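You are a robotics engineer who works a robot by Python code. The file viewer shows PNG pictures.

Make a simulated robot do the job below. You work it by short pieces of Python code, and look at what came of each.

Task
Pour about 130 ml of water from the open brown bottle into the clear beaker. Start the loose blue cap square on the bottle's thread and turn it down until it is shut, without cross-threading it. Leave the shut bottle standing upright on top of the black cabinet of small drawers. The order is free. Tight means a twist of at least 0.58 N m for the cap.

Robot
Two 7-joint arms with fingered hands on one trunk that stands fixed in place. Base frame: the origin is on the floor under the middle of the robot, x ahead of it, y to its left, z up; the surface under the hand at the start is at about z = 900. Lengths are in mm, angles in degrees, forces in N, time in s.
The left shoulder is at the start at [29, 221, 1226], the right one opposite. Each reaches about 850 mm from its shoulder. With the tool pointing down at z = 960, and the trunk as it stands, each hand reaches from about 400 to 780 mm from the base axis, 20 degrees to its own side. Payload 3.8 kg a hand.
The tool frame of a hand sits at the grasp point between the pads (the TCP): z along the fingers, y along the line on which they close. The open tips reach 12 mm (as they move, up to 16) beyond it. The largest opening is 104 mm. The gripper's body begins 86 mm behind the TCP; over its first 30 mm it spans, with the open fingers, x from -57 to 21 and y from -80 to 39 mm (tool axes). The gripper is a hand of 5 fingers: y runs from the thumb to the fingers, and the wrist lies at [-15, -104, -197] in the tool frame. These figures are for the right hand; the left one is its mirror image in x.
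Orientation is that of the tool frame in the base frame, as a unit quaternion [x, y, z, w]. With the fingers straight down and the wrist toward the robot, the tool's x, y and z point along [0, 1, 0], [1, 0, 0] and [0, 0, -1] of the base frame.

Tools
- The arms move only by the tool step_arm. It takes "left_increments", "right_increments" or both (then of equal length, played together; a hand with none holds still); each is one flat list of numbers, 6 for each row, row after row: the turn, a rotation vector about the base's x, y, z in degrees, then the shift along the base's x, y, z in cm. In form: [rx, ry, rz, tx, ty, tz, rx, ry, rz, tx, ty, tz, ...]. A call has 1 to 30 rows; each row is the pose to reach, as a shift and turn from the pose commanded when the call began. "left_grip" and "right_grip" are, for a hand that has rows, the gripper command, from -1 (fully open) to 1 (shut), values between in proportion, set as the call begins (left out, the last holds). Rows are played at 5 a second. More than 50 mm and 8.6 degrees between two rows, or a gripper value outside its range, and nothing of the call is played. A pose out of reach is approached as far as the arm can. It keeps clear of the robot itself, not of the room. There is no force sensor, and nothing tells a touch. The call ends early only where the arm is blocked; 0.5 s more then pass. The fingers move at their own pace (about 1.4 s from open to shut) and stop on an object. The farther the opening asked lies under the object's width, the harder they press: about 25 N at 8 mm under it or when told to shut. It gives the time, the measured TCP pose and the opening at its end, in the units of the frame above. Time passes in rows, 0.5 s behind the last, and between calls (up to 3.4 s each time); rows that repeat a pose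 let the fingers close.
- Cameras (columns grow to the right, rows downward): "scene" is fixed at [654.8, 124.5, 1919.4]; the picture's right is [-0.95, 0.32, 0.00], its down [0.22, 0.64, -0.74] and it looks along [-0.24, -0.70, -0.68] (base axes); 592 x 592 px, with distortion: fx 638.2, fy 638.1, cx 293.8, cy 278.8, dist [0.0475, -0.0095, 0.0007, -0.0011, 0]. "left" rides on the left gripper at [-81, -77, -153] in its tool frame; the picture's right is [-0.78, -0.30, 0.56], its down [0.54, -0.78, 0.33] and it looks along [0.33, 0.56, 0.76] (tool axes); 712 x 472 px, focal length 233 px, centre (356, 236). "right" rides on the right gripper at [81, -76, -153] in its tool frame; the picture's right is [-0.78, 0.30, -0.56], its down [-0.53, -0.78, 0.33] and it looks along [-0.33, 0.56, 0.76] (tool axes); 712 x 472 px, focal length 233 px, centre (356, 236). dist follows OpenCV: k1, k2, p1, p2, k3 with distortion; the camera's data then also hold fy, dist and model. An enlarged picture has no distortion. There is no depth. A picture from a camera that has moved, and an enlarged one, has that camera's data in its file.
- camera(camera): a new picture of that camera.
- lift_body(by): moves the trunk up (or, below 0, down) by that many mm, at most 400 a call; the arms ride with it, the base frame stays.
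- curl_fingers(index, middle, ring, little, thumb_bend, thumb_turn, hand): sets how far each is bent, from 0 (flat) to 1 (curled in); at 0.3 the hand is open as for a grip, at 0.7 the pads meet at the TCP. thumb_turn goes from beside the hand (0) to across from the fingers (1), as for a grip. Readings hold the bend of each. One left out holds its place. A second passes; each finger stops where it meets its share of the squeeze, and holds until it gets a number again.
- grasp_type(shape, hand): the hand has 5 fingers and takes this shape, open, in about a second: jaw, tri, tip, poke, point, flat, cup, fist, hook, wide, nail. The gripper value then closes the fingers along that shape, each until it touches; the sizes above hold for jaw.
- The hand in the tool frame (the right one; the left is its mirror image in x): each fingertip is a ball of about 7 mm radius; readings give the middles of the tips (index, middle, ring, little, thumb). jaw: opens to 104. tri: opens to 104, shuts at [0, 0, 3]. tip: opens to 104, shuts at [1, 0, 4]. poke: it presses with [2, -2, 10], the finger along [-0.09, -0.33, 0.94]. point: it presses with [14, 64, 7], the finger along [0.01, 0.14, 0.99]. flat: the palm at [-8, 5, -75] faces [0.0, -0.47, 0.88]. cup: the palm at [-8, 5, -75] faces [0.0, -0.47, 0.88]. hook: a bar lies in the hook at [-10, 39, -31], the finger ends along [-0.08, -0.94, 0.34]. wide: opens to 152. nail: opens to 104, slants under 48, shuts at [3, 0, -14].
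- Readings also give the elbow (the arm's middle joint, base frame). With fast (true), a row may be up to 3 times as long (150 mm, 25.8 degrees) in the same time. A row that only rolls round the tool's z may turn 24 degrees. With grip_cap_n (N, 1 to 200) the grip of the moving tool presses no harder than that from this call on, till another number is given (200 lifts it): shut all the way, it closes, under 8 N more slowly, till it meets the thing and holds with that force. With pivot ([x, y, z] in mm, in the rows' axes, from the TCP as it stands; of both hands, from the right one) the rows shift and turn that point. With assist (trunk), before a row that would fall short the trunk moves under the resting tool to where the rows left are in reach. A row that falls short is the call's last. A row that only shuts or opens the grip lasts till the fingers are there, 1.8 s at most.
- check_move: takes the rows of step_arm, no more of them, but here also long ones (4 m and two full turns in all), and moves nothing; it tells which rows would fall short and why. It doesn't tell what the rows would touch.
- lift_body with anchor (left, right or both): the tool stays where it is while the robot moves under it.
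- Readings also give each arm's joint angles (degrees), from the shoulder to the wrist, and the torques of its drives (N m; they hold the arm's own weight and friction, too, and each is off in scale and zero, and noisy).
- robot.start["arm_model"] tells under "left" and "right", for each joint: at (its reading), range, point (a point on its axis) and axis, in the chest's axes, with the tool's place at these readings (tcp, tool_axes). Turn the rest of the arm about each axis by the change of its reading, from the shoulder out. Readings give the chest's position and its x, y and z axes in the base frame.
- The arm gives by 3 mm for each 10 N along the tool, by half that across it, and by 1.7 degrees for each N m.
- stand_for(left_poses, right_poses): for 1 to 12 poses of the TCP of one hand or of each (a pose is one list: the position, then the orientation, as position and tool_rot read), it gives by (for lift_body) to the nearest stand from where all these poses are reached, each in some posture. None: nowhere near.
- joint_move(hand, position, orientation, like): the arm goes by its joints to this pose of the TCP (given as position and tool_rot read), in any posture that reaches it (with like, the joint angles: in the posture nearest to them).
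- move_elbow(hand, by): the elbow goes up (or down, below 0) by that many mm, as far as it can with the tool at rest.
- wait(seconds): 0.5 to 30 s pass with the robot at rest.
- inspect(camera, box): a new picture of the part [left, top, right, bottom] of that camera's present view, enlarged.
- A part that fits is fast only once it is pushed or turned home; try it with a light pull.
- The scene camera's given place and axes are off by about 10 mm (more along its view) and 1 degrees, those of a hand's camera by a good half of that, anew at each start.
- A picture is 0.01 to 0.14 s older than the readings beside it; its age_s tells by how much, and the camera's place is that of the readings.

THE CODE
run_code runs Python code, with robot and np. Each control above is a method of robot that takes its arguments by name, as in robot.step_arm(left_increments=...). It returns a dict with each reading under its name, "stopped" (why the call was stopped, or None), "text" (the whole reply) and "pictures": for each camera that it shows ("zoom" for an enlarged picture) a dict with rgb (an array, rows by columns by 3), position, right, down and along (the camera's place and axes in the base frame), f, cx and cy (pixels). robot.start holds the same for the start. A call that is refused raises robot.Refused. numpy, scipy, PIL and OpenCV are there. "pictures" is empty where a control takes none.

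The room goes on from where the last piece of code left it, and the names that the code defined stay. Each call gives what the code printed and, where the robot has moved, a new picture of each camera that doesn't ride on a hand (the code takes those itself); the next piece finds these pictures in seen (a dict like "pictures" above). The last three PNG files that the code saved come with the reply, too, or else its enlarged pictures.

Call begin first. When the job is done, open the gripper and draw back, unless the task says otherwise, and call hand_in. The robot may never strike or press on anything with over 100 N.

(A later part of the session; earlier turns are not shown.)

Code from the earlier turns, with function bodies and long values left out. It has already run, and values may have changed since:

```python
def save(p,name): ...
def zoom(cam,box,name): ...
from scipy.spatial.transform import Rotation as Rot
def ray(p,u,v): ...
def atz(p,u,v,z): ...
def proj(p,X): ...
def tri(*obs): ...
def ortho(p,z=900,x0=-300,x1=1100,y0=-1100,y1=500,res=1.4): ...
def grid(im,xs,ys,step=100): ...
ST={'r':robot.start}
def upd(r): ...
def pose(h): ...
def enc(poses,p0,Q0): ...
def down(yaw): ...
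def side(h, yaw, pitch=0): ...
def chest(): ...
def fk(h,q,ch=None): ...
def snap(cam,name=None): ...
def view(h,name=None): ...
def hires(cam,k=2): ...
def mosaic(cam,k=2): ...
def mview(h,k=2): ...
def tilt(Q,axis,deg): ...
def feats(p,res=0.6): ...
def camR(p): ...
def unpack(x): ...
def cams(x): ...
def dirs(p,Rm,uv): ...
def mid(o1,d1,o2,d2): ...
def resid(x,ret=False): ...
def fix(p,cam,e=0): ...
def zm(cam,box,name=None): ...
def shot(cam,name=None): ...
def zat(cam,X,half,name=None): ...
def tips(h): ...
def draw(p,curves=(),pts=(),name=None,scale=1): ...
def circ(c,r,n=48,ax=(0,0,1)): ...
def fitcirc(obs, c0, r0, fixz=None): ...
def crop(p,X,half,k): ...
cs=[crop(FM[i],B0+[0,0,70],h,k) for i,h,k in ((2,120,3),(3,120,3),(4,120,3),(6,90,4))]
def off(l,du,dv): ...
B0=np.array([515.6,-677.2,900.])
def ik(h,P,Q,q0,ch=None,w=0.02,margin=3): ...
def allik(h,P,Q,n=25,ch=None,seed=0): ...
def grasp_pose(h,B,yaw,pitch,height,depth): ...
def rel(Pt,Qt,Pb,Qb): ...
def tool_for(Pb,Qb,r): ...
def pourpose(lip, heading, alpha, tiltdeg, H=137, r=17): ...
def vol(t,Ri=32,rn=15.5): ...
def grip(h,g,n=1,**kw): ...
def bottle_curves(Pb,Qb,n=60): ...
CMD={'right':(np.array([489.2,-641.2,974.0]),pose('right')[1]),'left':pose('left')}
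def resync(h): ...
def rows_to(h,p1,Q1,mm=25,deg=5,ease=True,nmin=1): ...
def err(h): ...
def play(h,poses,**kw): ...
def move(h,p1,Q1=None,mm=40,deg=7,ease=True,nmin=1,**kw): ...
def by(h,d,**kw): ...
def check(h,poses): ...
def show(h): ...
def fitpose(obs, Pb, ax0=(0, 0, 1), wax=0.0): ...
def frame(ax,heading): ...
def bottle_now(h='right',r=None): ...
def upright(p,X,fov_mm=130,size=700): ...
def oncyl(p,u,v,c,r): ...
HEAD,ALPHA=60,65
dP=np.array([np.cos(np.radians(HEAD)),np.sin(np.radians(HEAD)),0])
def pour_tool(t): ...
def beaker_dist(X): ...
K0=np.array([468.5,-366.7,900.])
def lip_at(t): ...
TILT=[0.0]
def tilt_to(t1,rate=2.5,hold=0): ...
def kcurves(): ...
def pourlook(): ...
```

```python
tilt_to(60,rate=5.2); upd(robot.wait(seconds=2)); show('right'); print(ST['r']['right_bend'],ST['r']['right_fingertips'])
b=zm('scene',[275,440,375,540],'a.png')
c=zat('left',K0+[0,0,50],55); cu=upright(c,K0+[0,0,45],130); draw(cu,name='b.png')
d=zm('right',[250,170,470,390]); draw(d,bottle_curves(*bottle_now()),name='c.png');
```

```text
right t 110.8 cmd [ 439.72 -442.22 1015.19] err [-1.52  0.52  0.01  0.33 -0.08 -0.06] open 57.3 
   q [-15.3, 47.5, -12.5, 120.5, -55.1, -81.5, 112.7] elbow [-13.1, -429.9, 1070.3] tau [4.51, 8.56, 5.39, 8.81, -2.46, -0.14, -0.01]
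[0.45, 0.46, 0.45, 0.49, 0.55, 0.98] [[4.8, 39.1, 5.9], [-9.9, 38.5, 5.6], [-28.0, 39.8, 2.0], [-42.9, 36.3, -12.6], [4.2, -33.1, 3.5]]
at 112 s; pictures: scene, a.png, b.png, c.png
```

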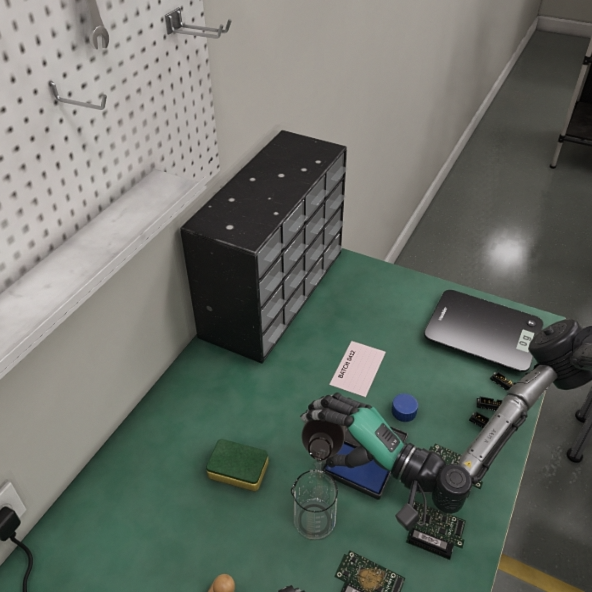

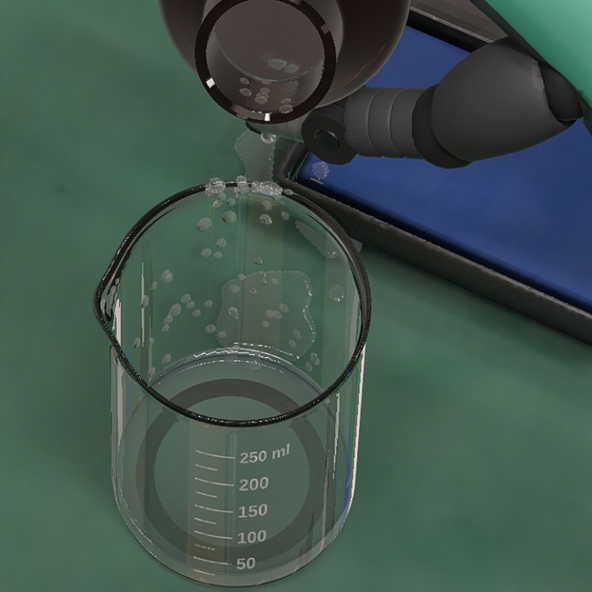

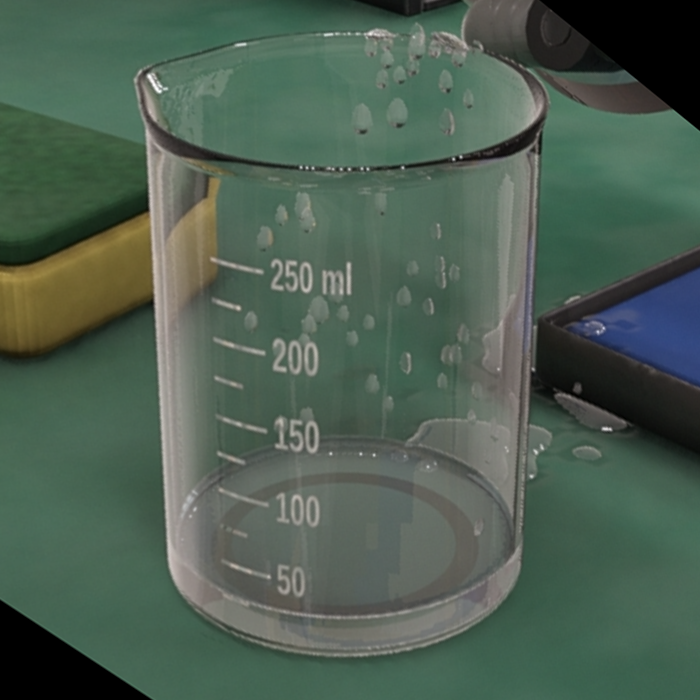

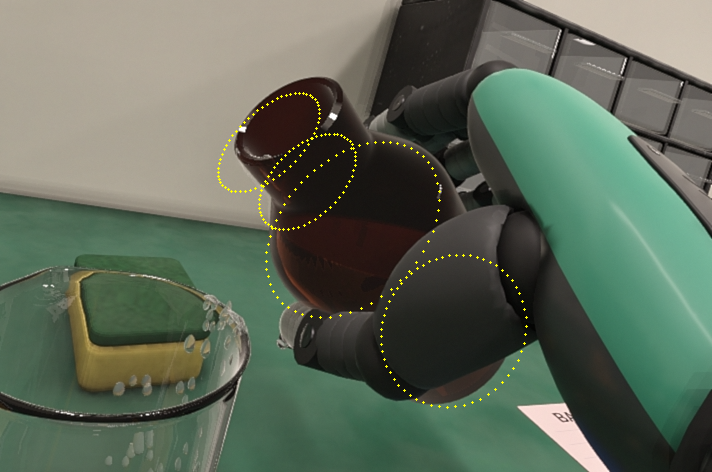

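```python
for n,uv in dict(p1=(270,310),p2=(255,155),p3=(315,238)).items(): print(n,atz(b,*uv,900).round(0),(atz(b,*uv,900)-K0)@dP)
print('level',oncyl(cu,240,601,K0,32),oncyl(cu,350,617,K0,32),'50 mark',oncyl(cu,268,576,K0,33.6),'100',oncyl(cu,268,505,K0,33.6),'150',oncyl(cu,266,430,K0,33.6))
tilt_to(0,rate=3); upd(robot.wait(seconds=1.5)); show('right')
Pb_,Qb_=bottle_now()
d=zm('right',[270,180,450,370],'c.png')
c=zat('left',Pb_+[0,0,70],70); cu=upright(c,Pb_+[0,0,70],190); draw(cu,name='b.png')
b=zat('scene',Pb_+[0,0,50],55,'a.png')
```

```text
p1 [ 440. -409.  900.] -51.01824414094277
p2 [ 428. -459.  900.] -100.0545016989003
p3 [ 420. -427.  900.] -76.5728563106967
level [ 487.67 -341.08  905.94] [ 467.27 -334.72  907.29] 50 mark [ 481.98 -335.92  914.92] 100 [ 481.69 -335.8   929.82] 150 [ 481.75 -335.82  944.83]
right t 117.4 cmd [ 428.14 -462.28 1030.87] err [ 0.16 -1.32  0.73  0.04  0.24 -0.11] open 53.5 
   q [-29.6, 37.0, 13.7, 129.8, -27.6, -62.5, 147.6] elbow [-75.1, -404.1, 1065.7] tau [2.94, 8.05, 5.36, 10.1, -1.97, 0.71, 0.07]
at 117 s; pictures: scene, c.png, b.png, a.png
```

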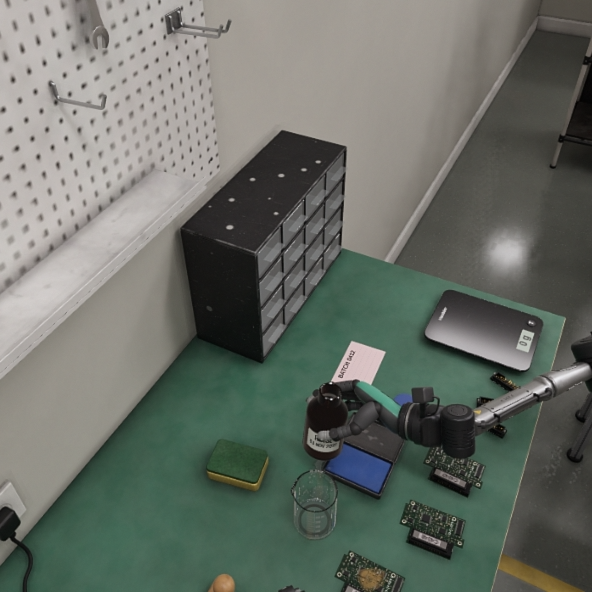

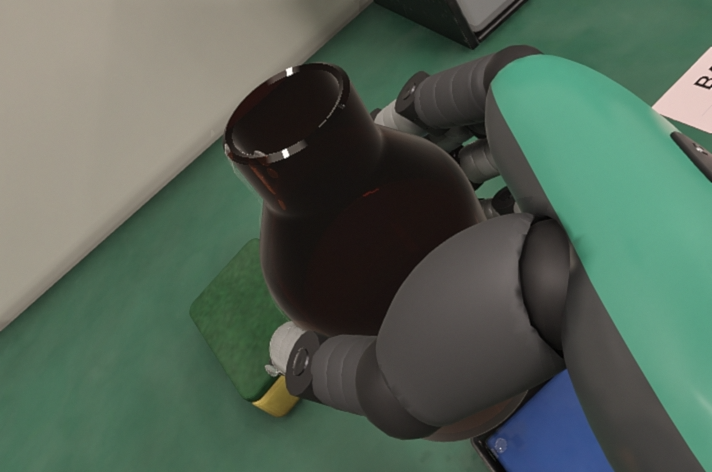

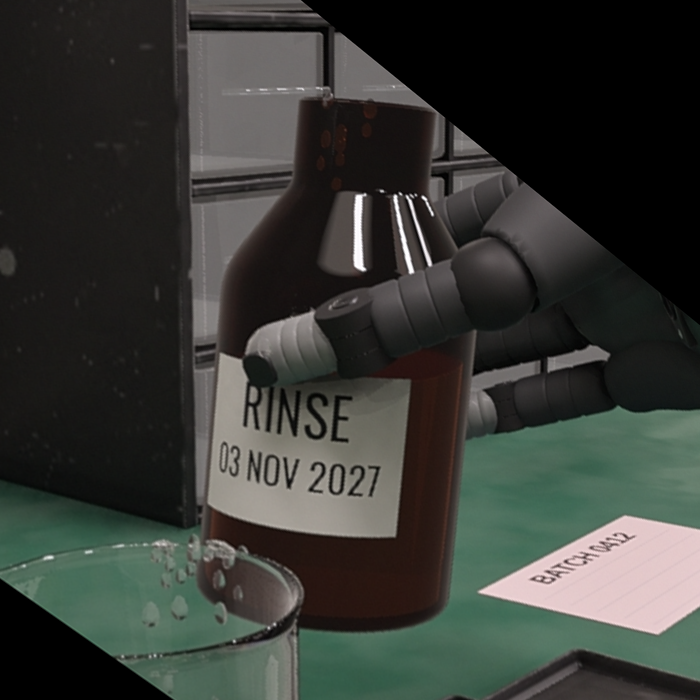

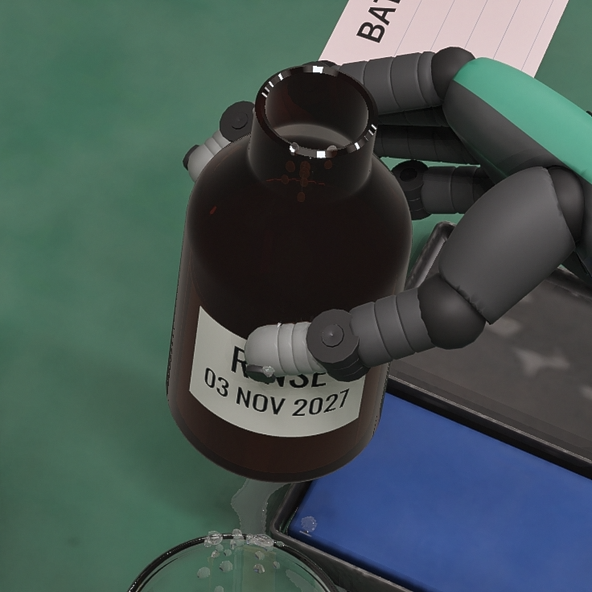

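```python
Pb,ax,res=fitpose([(d,137,18.4,[(224,148),(232,118),(262,84),(300,65),(335,65),(350,82),(340,112),(305,148),(268,164),(238,165)]),
  (d,3,34,[(440,441),(480,434),(510,417),(527,393)]),(b,3,34,[(278,483),(190,445),(365,440)]),(b,137,18.4,[(254,110),(316,66),(378,115),(318,158)]),
  (cu,2,34,[(380,632),(440,618),(310,630)])],Pb_)
print(Pb,ax.round(3).tolist(),res,np.degrees(np.arccos(ax[2])),Pb_)
cv=[circ(Pb+ax*z,r,60,ax) for z,r in [(3,34.5),(92,34.5),(117,18.3),(137,18.3)]]
draw(d,cv,name='c.png');draw(cu,cv,name='b.png');draw(b,cv,name='a.png');
```

```text
[ 419.39 -461.5   955.85] [-0.091, -0.066, 0.994] [-0.7 -0.3  0.6  1.   1.3  1.3  0.2  0.1 -0.2 -0.2 -0.2  0.1  1.5  1.4  0.4  1.  -1.6  1.  -2.3 -0.2  2.5 -1.4 -2.  -1.1  0.   0. ] 6.424715216665031 [ 413.86 -462.34  958.8 ]
at 117 s; pictures: c.png, b.png, a.png
```

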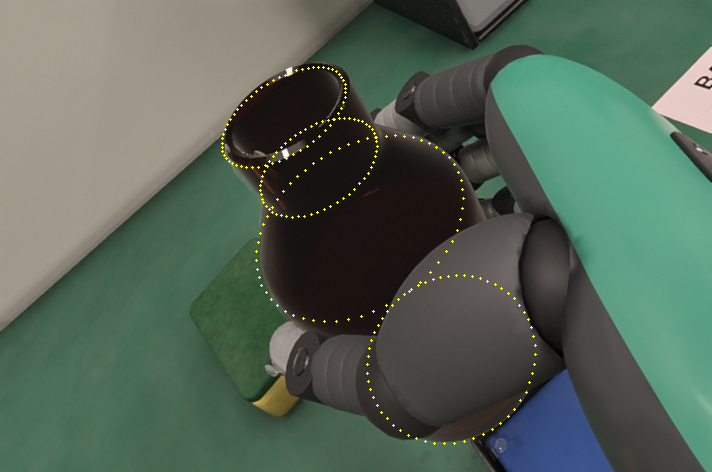

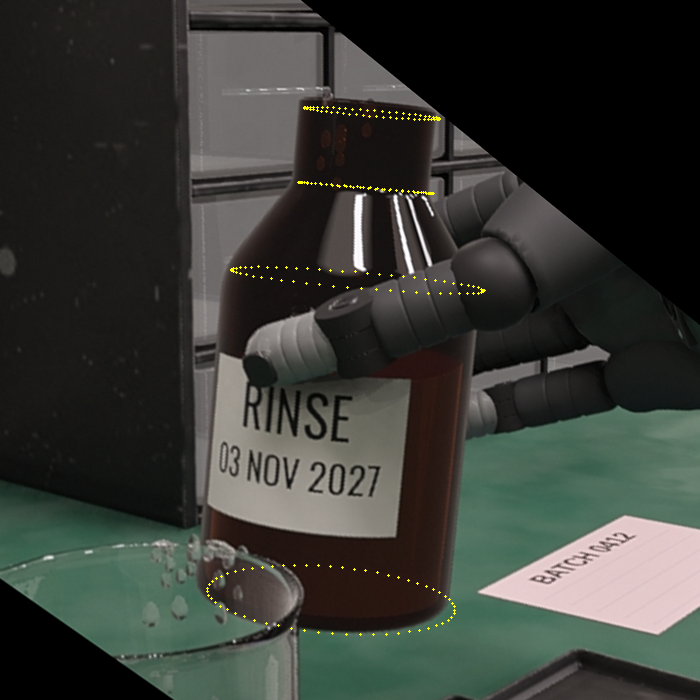

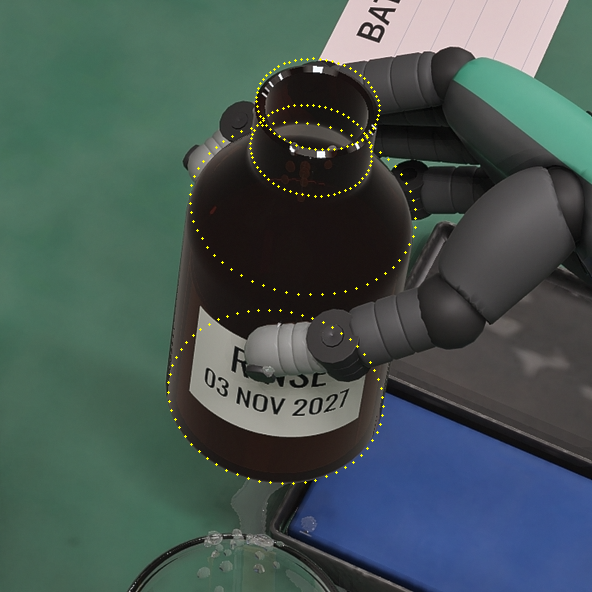

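```python
def tool_heading(h):
    z=pose(h)[1].apply([0,0,1]); return np.degrees(np.arctan2(z[1],z[0]))
REL=rel(*pose('right'),Pb,frame(ax,tool_heading('right')))
B2=np.array([445,-595,900.]); Q2=Rot.from_euler('z',-25,degrees=True)
Pt,Qt=tool_for(B2+[0,0,55],Q2,REL); print(check('right',[(Pt,Qt),tool_for(B2,Q2,REL)]))
move('right',Pt,Qt,mm=15,deg=3); move('right',*tool_for(B2+[0,0,20],Q2,REL),mm=10); show('right')
Pb_,Qb_=bottle_now(); cv=bottle_curves(Pb_,Qb_)
d=zm('right',[270,180,450,370]); draw(d,cv,name='c.png')
c=zat('left',Pb_+[0,0,70],50); cu=upright(c,Pb_+[0,0,70],190); draw(cu,cv,name='b.png')
b=zat('scene',Pb_+[0,0,60],55); draw(b,cv,name='a.png');
```

```text
every row is in reach
right fingertips at the last pose, as now bent (base frame): [[449.0, -634.0, 979.0], [443.0, -633.0, 965.0], [432.0, -631.0, 952.0], [416.0, -621.0, 944.0], [477.0, -570.0, 974.0]]
right t 122.2 cmd [ 460.78 -597.59  994.61] err [ 0.22 -0.11 -1.51  0.02 -0.38 -0.14] open 55.9 
   q [-8.3, 39.8, 8.8, 103.0, -28.6, -70.4, 147.3] elbow [12.4, -410.4, 1053.1] tau [5.61, 11.44, 5.57, 9.85, -2.26, 0.39, 0.09]
at 122 s; pictures: scene, c.png, b.png, a.png
```

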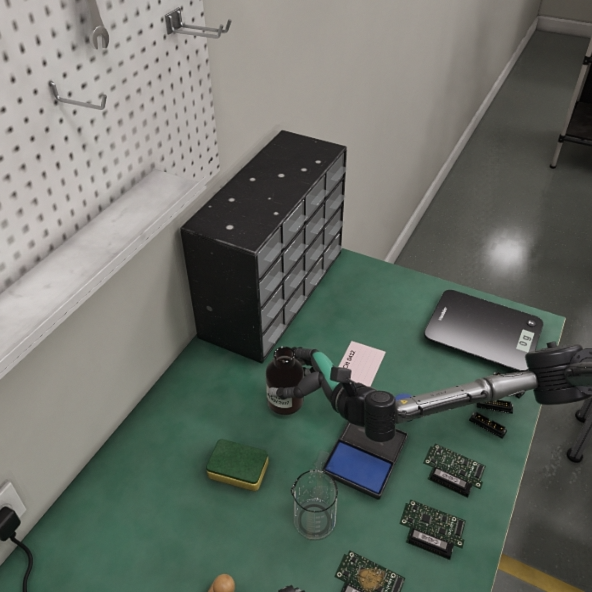

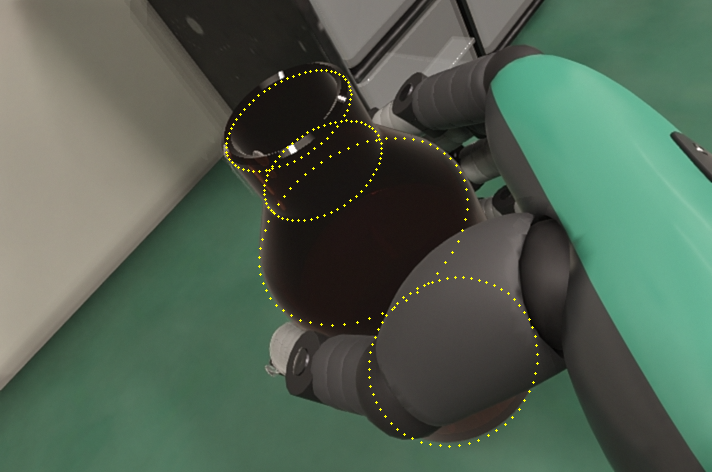

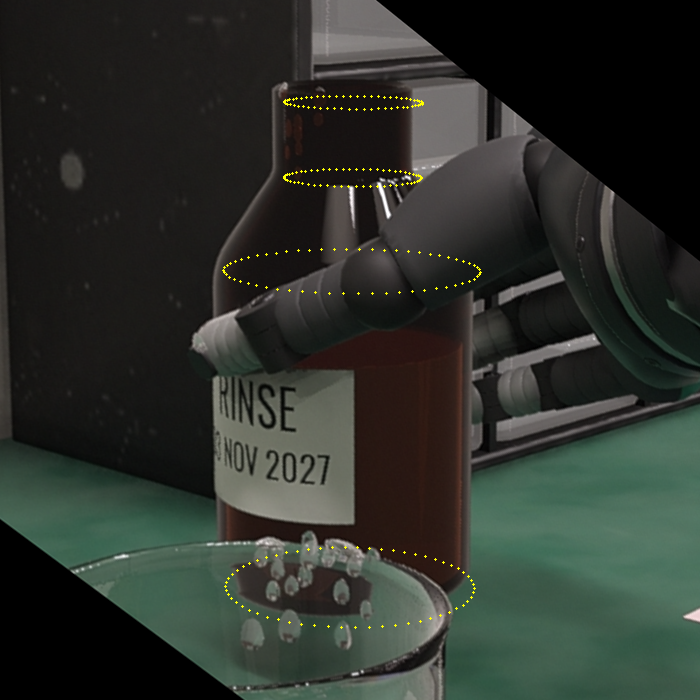

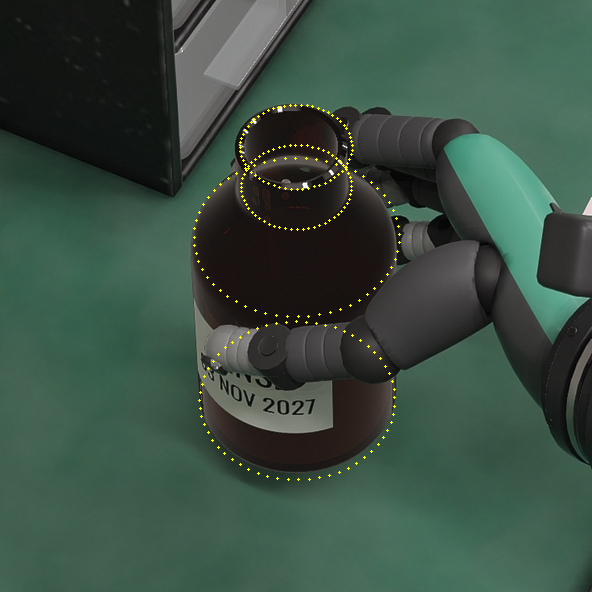

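```python
def jac(h):
    q=ST['r'][h+'_joint angles']; p,Rm,pts,axs=fk(h,q); return np.array([np.concatenate([np.cross(a,(p-o))/1000,a]) for a,o in zip(axs,pts)])
def tau(h): return np.array(ST['r'][h+'_joint torques'])
def fz(h,t0):
    J=jac(h)[:,2]; return -float(J@(tau(h)-t0)/(J@J))
by('right',[0,0,-14],mm=6); t0=tau('right'); print(t0,jac('right')[:,2])
for i in range(7):
    by('right',[0,0,-1.5]); f=fz('right',t0); print(round(CMD['right'][0][2],1),round(f,1),tau('right'),err('right'))
    if f>4.5: break
b=zat('scene',B2+[0,0,60],55); draw(b,bottle_curves(B2,Q2),name='a.png');
d=zm('right',[270,180,450,370],'c.png')
```

```text
[ 5.93 11.3   5.67  9.89 -2.23  0.34  0.05] [ 0.44  0.37  0.33  0.35 -0.18  0.05  0.04]
979.1 0.6 [ 5.37 11.4   5.57  9.47 -2.27  0.47  0.08] [ 0.12  0.99 -0.11  0.04 -0.29 -0.16]
977.6 0.6 [ 5.93 11.15  5.28  9.28 -2.27  0.51  0.1 ] [-0.58  0.79 -0.41  0.07 -0.13 -0.16]
976.1 0.7 [ 5.16 11.31  5.85  9.44 -2.26  0.48  0.07] [-1.18 -0.61 -0.91  0.09 -0.3  -0.25]
974.6 0.3 [ 6.   11.34  5.54  9.38 -2.24  0.47  0.1 ] [-0.58  1.09  0.29  0.05 -0.23 -0.14]
973.1 1.0 [ 5.39 11.14  5.49  9.25 -2.25  0.43  0.1 ] [-1.48  0.29  1.09  0.02 -0.38 -0.14]
971.6 2.2 [ 5.33 10.76  4.83  8.48 -1.92  0.31  0.02] [-1.68 -0.01  0.79  0.02 -0.38 -0.14]
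970.1 4.0 [ 4.61  9.69  4.15  8.3  -1.29  0.21 -0.04] [-1.68  0.29  2.09  0.02 -0.38 -0.14]
at 127 s; pictures: scene, a.png, c.png
```

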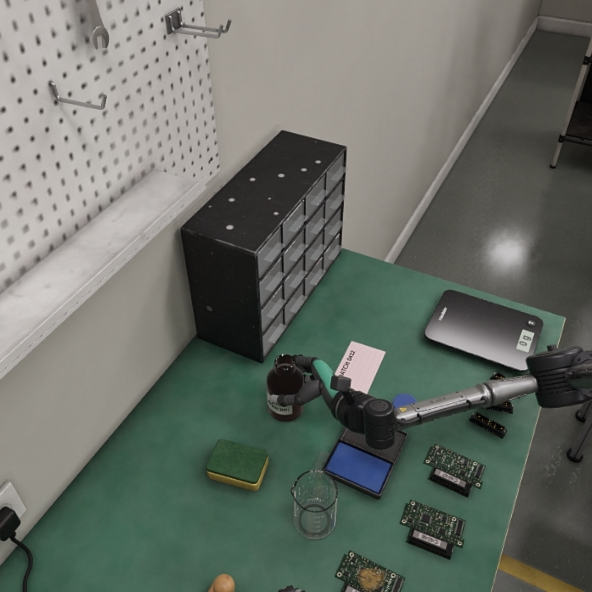

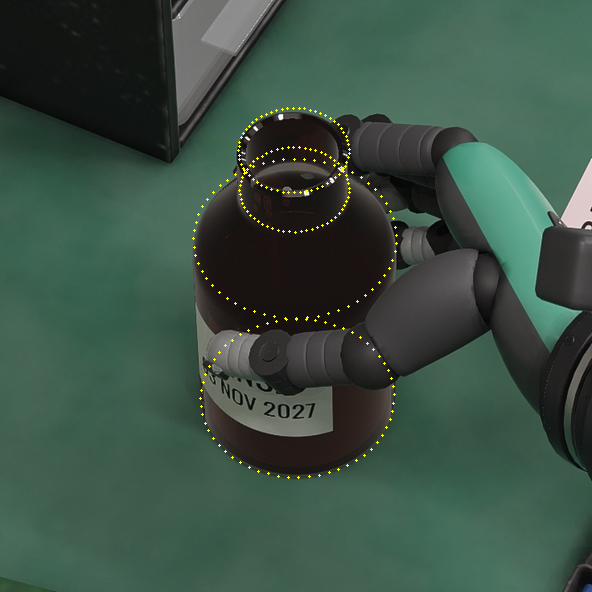

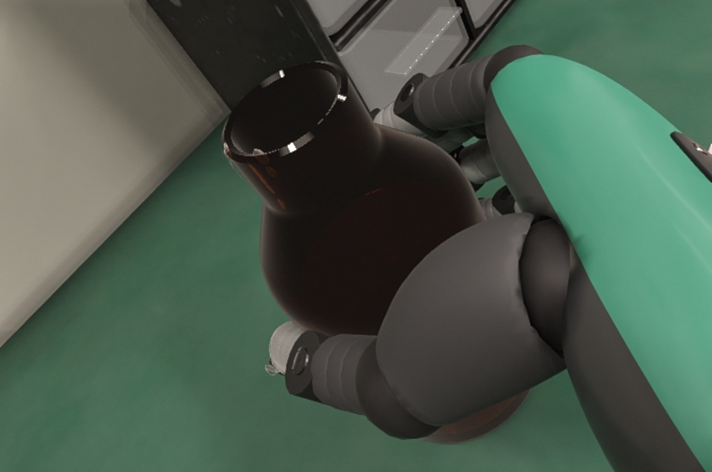

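```python
grip('right',1,n=3,grip_cap_n=4)
grip('right',-1,n=5)
show('right')
b=zat('scene',B2+[0,0,60],55); draw(b,bottle_curves(B2,Q2),name='a.png');
d=zm('right',[270,180,450,370]); draw(d,bottle_curves(B2,Q2),name='c.png')
c=zat('left',B2+[0,0,70],45); cu=upright(c,B2+[0,0,70],190); draw(cu,name='b.png');
```

```text
open 62.5 bend [0.42, 0.46, 0.44, 0.49, 0.5, 0.98] tips [[5.4, 43.1, 4.6], [-9.9, 38.5, 5.6], [-27.6, 40.8, 0.3], [-43.3, 36.5, -14.0], [4.0, -34.4, 3.5]]
open 95.4 bend [0.32, 0.3, 0.3, 0.31, 0.34, 0.97] tips [[5.8, 57.8, 2.9], [-11.5, 58.3, 4.5], [-27.9, 60.2, 0.9], [-43.0, 56.9, -20.0], [-0.6, -59.2, 1.0]]
right t 133.5 cmd [ 460.78 -597.59  970.11] err [-1.58 -0.71  0.69 -0.06 -0.27 -0.22] open 95.4 
   q [-8.1, 38.8, 6.9, 99.9, -30.9, -68.5, 150.3] elbow [9.0, -408.1, 1050.5] tau [4.19, 10.18, 4.41, 7.52, -1.25, 0.18, -0.07]
at 135 s; pictures: scene, a.png, c.png, b.png
```

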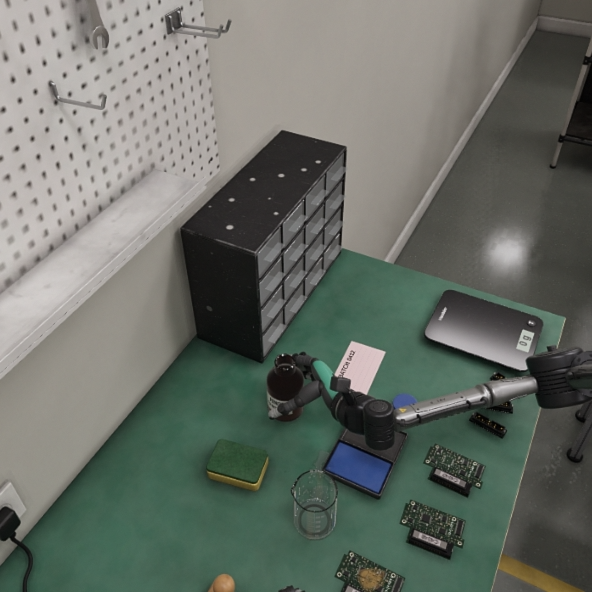

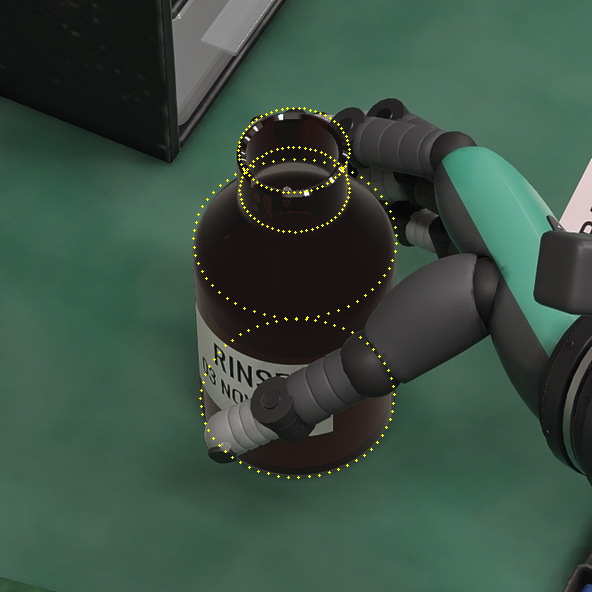

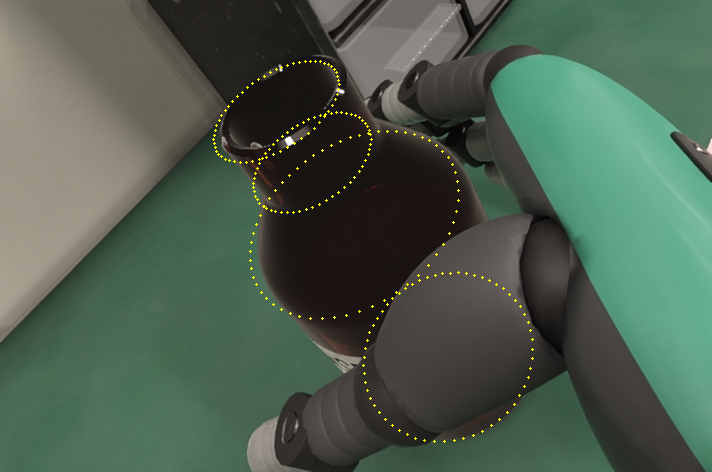

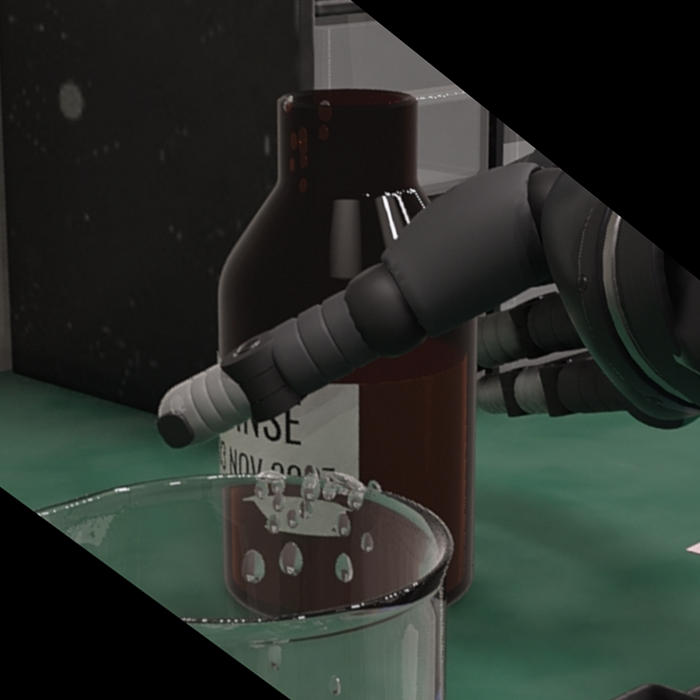

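```python
print('mouthR',fitcirc([(d,[(221,140),(232,107),(262,77),(300,59),(333,58),(346,75),(337,106),(300,142),(265,157),(235,158)])],[445,-595,1038],18))
print('base S',fitcirc([(b,[(297,475),(208,430),(240,462),(360,459),(392,420)])],[445,-595,900],34,900.5))
B2=np.array([444.0,-595.3,900.])
print('mouth left',[atz(cu,u,v,1038).round(1) for u,v in ((277,97),(417,98))])
for uv in ((380,381),(420,377),(450,369)): print('level now',oncyl(cu,*uv,B2+[2.5,0,0],32))
print('mouth near edge',oncyl(cu,347,107,B2+[2.5,0,0],18.3))
for uv in ((300,1152),(400,1178),(480,1160)): print('level before',oncyl(cs[2],uv[0],uv[1]-720,B0,32))
GY,GP,GH,GD=-25,8,68,22
Pg,Qg=grasp_pose('right',B2,GY,GP,GH,GD); fw=np.array([np.cos(np.radians(GY)),np.sin(np.radians(GY)),0])
print(Pg,Pg+Qg.apply([-15,-104,-197]))
grip('right',-1,n=2,grip_cap_n=200)
move('right',Pg-fw*10+[0,0,4],Qg,mm=8,deg=3); show('right')
d=zm('right',[240,160,470,400]); draw(d,bottle_curves(B2,Q2),name='c.png')
c=zat('left',np.array([380,-500,950.]),75); draw(upright(c,[380,-500,950.],300),name='b.png');
b=zat('scene',B2+[-40,40,60],80,'a.png')
```

```text
mouthR (array([ 396.49, -474.74, 1113.2 ,    0.  ]), array([-0., -0.,  0.,  0.,  0., -0., -0.,  0.,  0.,  0.]))
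base S (array([ 443.65, -598.11,  900.5 ,   35.71]), array([-0.4, -0.1,  0.3,  0.4, -0.1]))
mouth left [array([ 464.2, -600. , 1038. ]), array([ 427.1, -597.1, 1038. ])]
level now [ 437.79 -564.51  969.25]
level now [ 427.19 -569.78  968.86]
level now [ 418.73 -579.4   968.45]
mouth near edge [ 446.02 -577.01 1038.29]
level before [ 502.14 -648.17  975.22]
level before [ 487.93 -661.13  976.68]
level before [ 483.67 -679.29  978.77]
[ 463.94 -604.6   968.  ] [ 329.19 -427.01  980.56]
open 95.4 bend [0.32, 0.3, 0.3, 0.31, 0.34, 0.97] tips [[5.8, 57.8, 2.9], [-11.5, 58.3, 4.5], [-27.9, 60.2, 0.9], [-43.0, 56.9, -20.0], [-0.6, -59.2, 1.0]]
right t 140.0 cmd [ 454.88 -600.37  972.  ] err [-0.48  2.07  0.    0.18 -0.15 -0.07] open 95.4 
   q [-7.7, 21.0, 16.7, 95.2, -57.3, -49.4, 167.8] elbow [1.9, -334.5, 1002.2] tau [3.54, 8.45, 2.57, 9.67, -1.0, 0.16, -0.1]
at 141 s; pictures: scene, c.png, b.png, a.png
```

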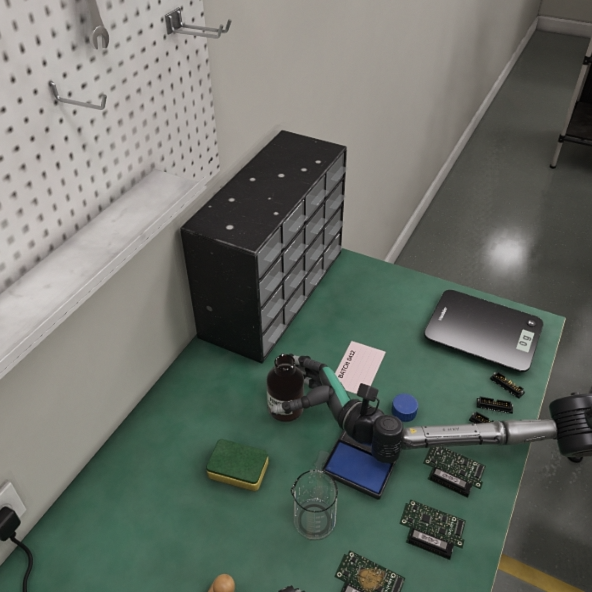

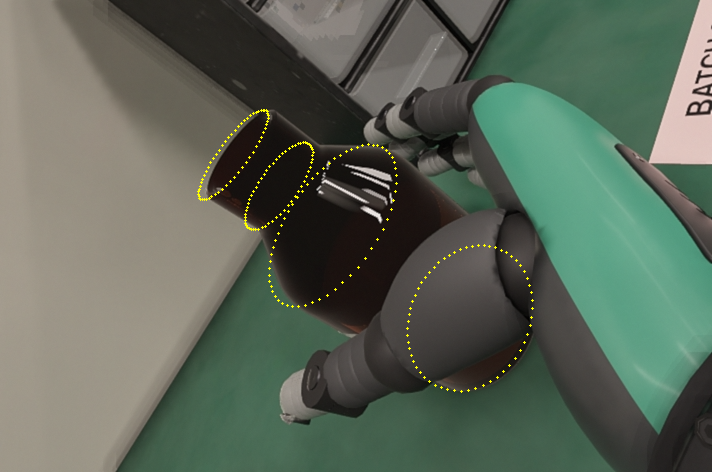

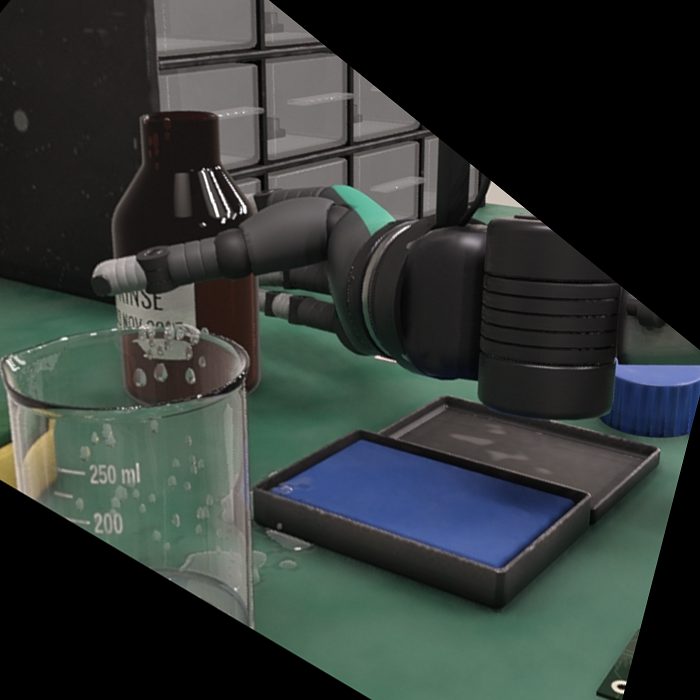

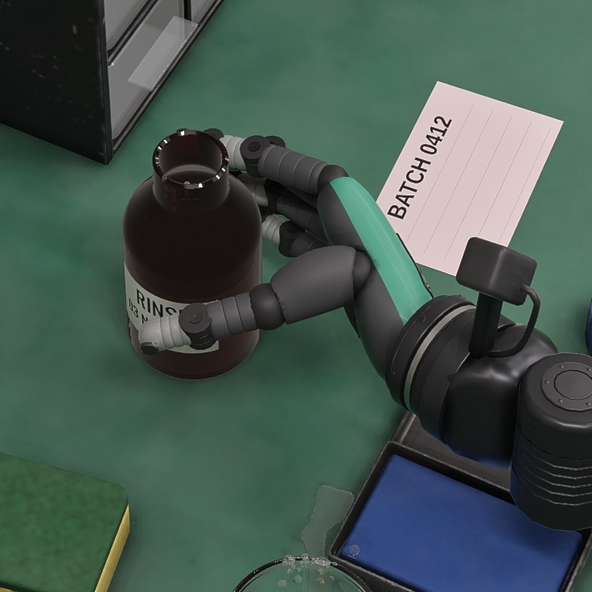

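```python
move('right',Pg+[-0.5,-1,0],Qg,mm=3); show('right')
b=zat('scene',B2+[-10,10,70],50); draw(b,bottle_curves(B2,Q2),name='b.png')
grip('right',-0.55,n=3)
grip('right',1,n=6,grip_cap_n=10)
grip('right',1,n=6,grip_cap_n=200)
show('right')
d=zm('right',[240,160,470,400]); draw(d,bottle_curves(B2,Q2),name='c.png')
b=zat('scene',B2+[-10,10,70],50); draw(b,bottle_curves(B2,Q2),name='a.png');
```

```text
right t 145.1 cmd [ 463.44 -605.6   968.  ] err [ 0.06  0.7  -1.1   0.3  -0.01  0.  ] open 95.4 
   q [-2.0, 11.8, 24.0, 92.5, -63.1, -40.7, 161.9] elbow [26.5, -293.2, 990.4] tau [4.39, 7.84, 1.7, 10.55, -1.02, 0.32, -0.1]
open 80.7 bend [0.39, 0.39, 0.38, 0.39, 0.39, 0.98] tips [[6.3, 47.1, 3.7], [-11.0, 47.2, 4.0], [-27.9, 47.5, 0.3], [-42.5, 48.6, -14.4], [-0.6, -48.7, 4.0]]
open 51.0 bend [0.53, 0.52, 0.5, 0.48, 0.49, 0.99] tips [[5.7, 29.7, 4.0], [-10.9, 30.3, 4.0], [-28.2, 33.5, 0.0], [-43.2, 37.7, -11.9], [0.9, -39.0, 2.7]]
open 48.6 bend [0.54, 0.53, 0.51, 0.5, 0.5, 1.0] tips [[5.7, 29.7, 4.0], [-10.9, 30.3, 4.0], [-27.8, 32.0, 0.6], [-42.5, 36.2, -12.7], [0.2, -35.7, 1.9]]
right t 150.9 cmd [ 463.44 -605.6   968.  ] err [-1.14 -0.1   0.9   0.02 -0.11 -0.06] open 48.6 
   q [-2.1, 11.9, 24.0, 92.5, -63.3, -40.6, 162.1] elbow [26.5, -293.2, 990.4] tau [3.71, 7.39, 1.49, 8.95, -0.73, 0.03, 0.01]
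at 151 s; pictures: scene, b.png, c.png, a.png
```

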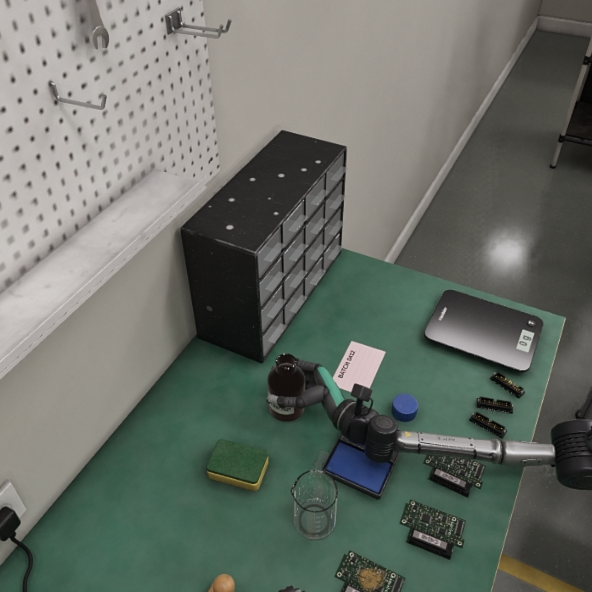

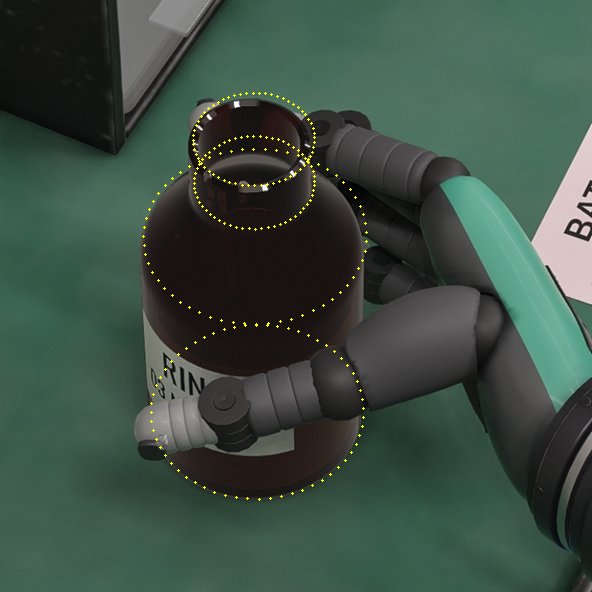

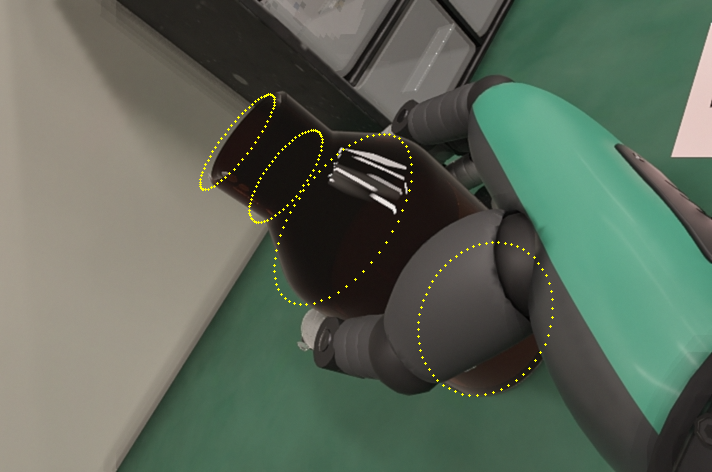

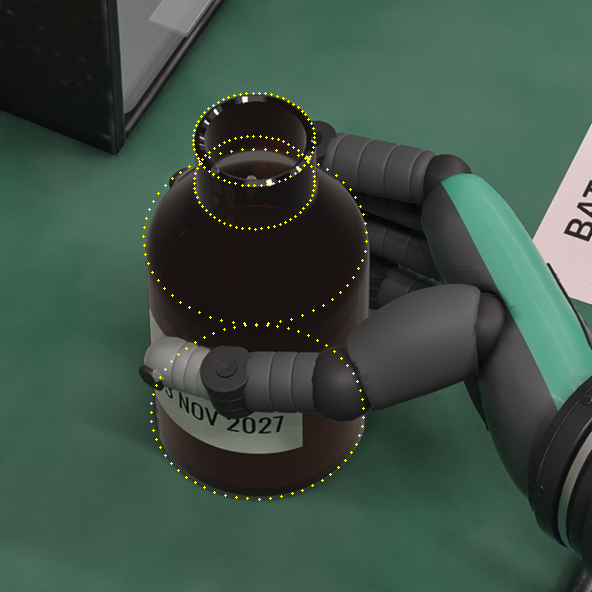

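```python
BOX=[250,170,430,340]
g0=zm('right',BOX,'a.png')
REL=rel(*pose('right'),B2+[-1.5,0,0],Q2)
by('right',[0,0,25],mm=8); by('right',[0,0,35],mm=15); show('right'); print(ST['r']['right_fingertips'])
P0,Q0=pour_tool(0); P0=P0-dP*15
print(check('right',[(P0,Q0)]+[pour_tool(t) for t in (20,40,60,75,90)]))
move('right',P0,Q0,mm=16,deg=3); show('right'); print(ST['r']['right_fingertips'])
Pb_,Qb_=bottle_now()
d=zm('right',BOX,'c.png')
c=zat('left',Pb_+[0,0,70],70); cu=upright(c,Pb_+[0,0,70],190); draw(cu,name='b.png');
```

```text
right t 153.7 cmd [ 463.44 -605.6  1028.  ] err [-1.44 -0.9  -0.7   0.26 -0.08 -0.33] open 48.4 
   q [-2.1, 13.6, 25.0, 102.0, -51.9, -45.5, 149.0] elbow [28.7, -301.1, 993.5] tau [6.09, 9.46, 2.24, 12.81, -1.58, 1.05, 0.1]
[[4.4, 28.7, 4.0], [-10.9, 30.3, 4.0], [-27.8, 32.0, 0.6], [-42.5, 36.2, -12.7], [0.3, -36.3, 2.2]]
every row is in reach
right fingertips at the last pose, as now bent (base frame): [[462.0, -451.0, 1052.0], [452.0, -464.0, 1053.0], [440.0, -476.0, 1058.0], [423.0, -481.0, 1068.0], [434.0, -440.0, 994.0]]
right t 156.5 cmd [ 428.66 -477.09 1026.9 ] err [-1.36 -0.51 -0.4   0.62  0.02 -0.26] open 48.2 
   q [-23.7, 9.8, 20.5, 123.3, -43.8, -35.7, 145.8] elbow [-77.5, -279.9, 1005.2] tau [2.58, 5.85, 2.79, 13.11, -1.14, 1.02, 0.02]
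[[6.6, 28.3, 4.1], [-11.0, 28.6, 5.1], [-27.8, 32.0, 0.6], [-42.2, 36.0, -12.1], [-1.4, -36.4, 2.1]]
at 157 s; pictures: scene, a.png, c.png, b.png
```

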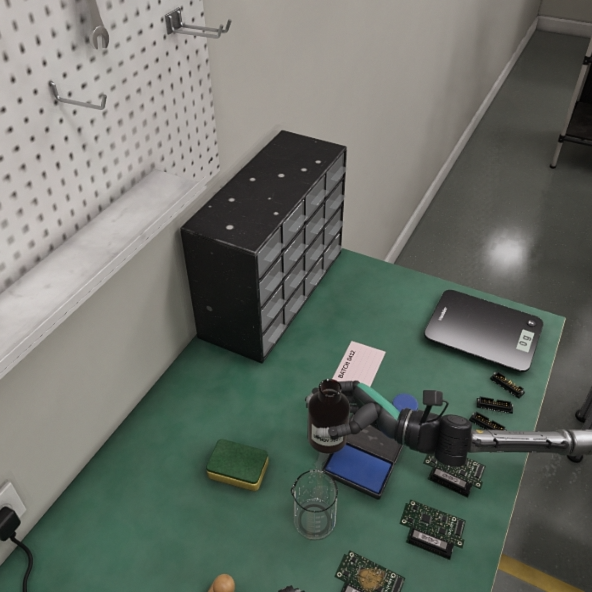

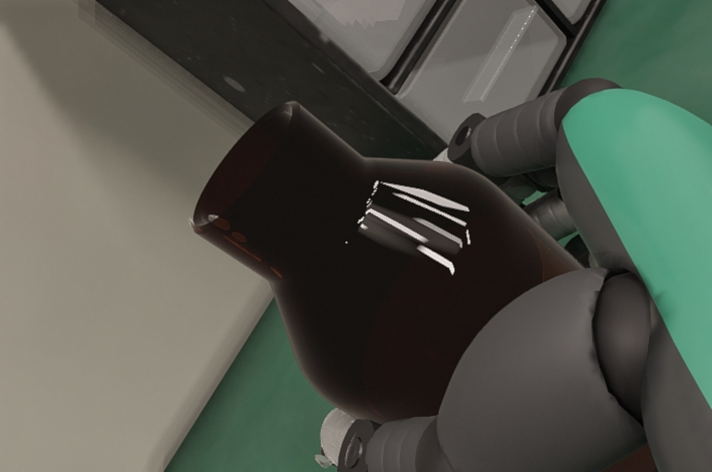

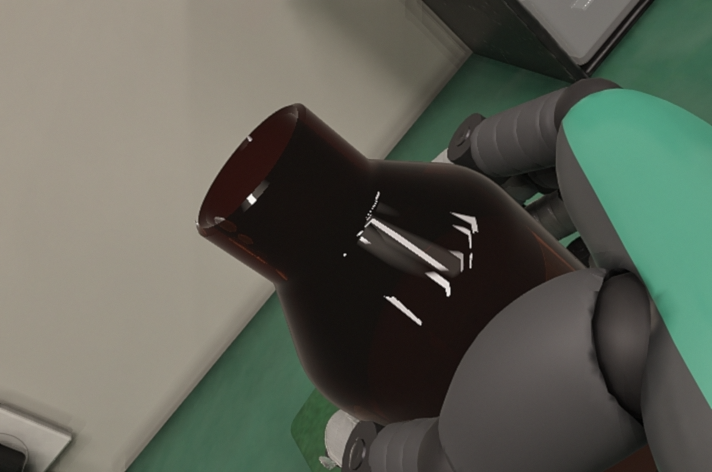

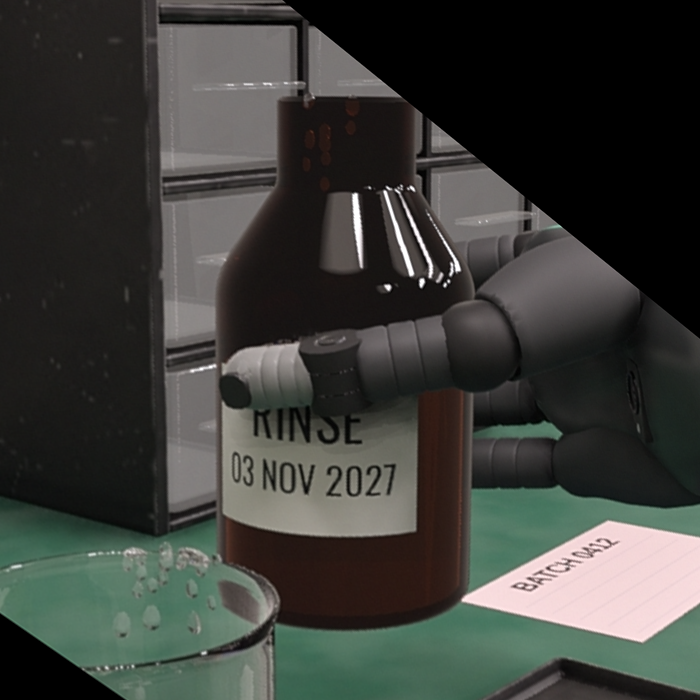

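```python
PROF=([0,88,92,113,137.5],[34.5,34.5,33.3,18.5,18.5])
surf=np.concatenate([circ([0,0,z],np.interp(z,*PROF),48) for z in np.arange(0,138,2.5)])
def bottle_curves(Pb,Qb,n=60):
    ax=Qb.apply([0,0,1]); return [circ(Pb+ax*z,r,n,ax) for z,r in [(3,34.5),(89,34.5),(113,18.5),(137.5,18.5)]]
REL=(REL[0]+REL[1].apply([-0.5,0,-0.7]),REL[1])
def lip_at(t):
    back=np.interp(t,[0,30,55,66,74,95],[100,58,22,4,-4,-4]); up=np.interp(t,[0,30,55,66,74,82,90,95],[197,172,147,140,134,127,121,119])
    return K0-dP*back+[0,0,up]
q=np.array(ST['r']['right_joint angles'])
for t in (0,15,30,45,55,60,66,70,74,78,82,86,90):
    Pb_,Qb_=pourpose(lip_at(t),HEAD,ALPHA,t); Pt,Qt=pour_tool(t); th=Pt+Qt.apply([[0,-36.5,2.6],[0,-45,-20],[0,-44,-50]])
    print(t,round(beaker_dist(Pb_+Qb_.apply(surf)).min(),1),(beaker_dist(th)-[9,13,15]).round(0),'wr',(Pt+Qt.apply([-15,-104,-197])).round(0),'cam',(Pt+Qt.apply([81,-76,-153])).round(0))
```

```text
0 46.0 [43. 43. 60.] wr [ 245. -350. 1042.] cam [ 300. -383. 1131.]
15 47.0 [31. 30. 50.] wr [ 249. -344. 1031.] cam [ 314. -357. 1117.]
30 40.1 [25. 23. 42.] wr [ 252. -338. 1023.] cam [ 329. -332. 1101.]
45 27.4 [21. 17. 33.] wr [ 257. -329. 1016.] cam [ 343. -308. 1080.]
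55 18.8 [18. 14. 27.] wr [ 261. -323. 1013.] cam [ 352. -292. 1065.]
60 15.1 [15. 10. 24.] wr [ 264. -318. 1014.] cam [ 357. -284. 1060.]
66 11.4 [10.  6. 20.] wr [ 267. -312. 1015.] cam [ 363. -274. 1053.]
70 10.4 [10.  5. 19.] wr [ 269. -310. 1016.] cam [ 365. -270. 1047.]
74 9.8 [ 9.  4. 18.] wr [ 270. -308. 1016.] cam [ 367. -266. 1042.]
78 10.1 [12.  7. 19.] wr [ 269. -309. 1016.] cam [ 368. -265. 1036.]
82 10.4 [15.  9. 20.] wr [ 269. -309. 1017.] cam [ 368. -265. 1030.]
86 11.2 [17. 11. 22.] wr [ 269. -310. 1017.] cam [ 368. -265. 1025.]
90 11.8 [19. 13. 23.] wr [ 268. -310. 1018.] cam [ 368. -265. 1020.]
at 157 s; pictures: none, as the robot has not moved
```

```python
def lip_at(t):
    back=np.interp(t,[0,30,55,66,76,95],[100,58,23,6,-4,-4]); up=np.interp(t,[0,30,55,66,74,82,90,95],[197,172,150,143,138,129,123,121])
    return K0-dP*back+[0,0,up]
move('right',*pour_tool(0),mm=10); TILT[0]=0
tilt_to(55,rate=3); tilt_to(66,rate=1.5); upd(robot.wait(seconds=1)); show('right'); print(ST['r']['right_fingertips'])
def pourlook():
    global cu,d,b
    b=zm('scene',[255,420,385,550],'a.png')
    c=zat('left',K0+[0,0,85],85); cu=upright(c,K0+[0,0,85],190); draw(cu,name='b.png')
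    d=zm('right',[200,170,450,400]); draw(d,kcurves()+bottle_curves(*bottle_now())[3:],[lip_at(TILT[0]),K0+[0,0,93]],name='c.png')
pourlook()
```

```text
right t 164.7 cmd [ 451.34 -438.72 1023.17] err [-1.84 -0.18 -0.57  0.44 -0.37 -0.19] open 48.1 
   q [-22.2, 22.1, 6.0, 119.0, -74.5, -46.7, 112.7] elbow [-63.9, -335.8, 1016.6] tau [3.59, 6.24, 3.71, 12.29, -1.74, -0.03, 0.01]
[[6.6, 28.3, 4.1], [-11.0, 28.6, 5.1], [-27.8, 32.0, 0.6], [-42.2, 36.0, -12.1], [-1.9, -36.4, 2.3]]
at 165 s; pictures: scene, a.png, b.png, c.png
```

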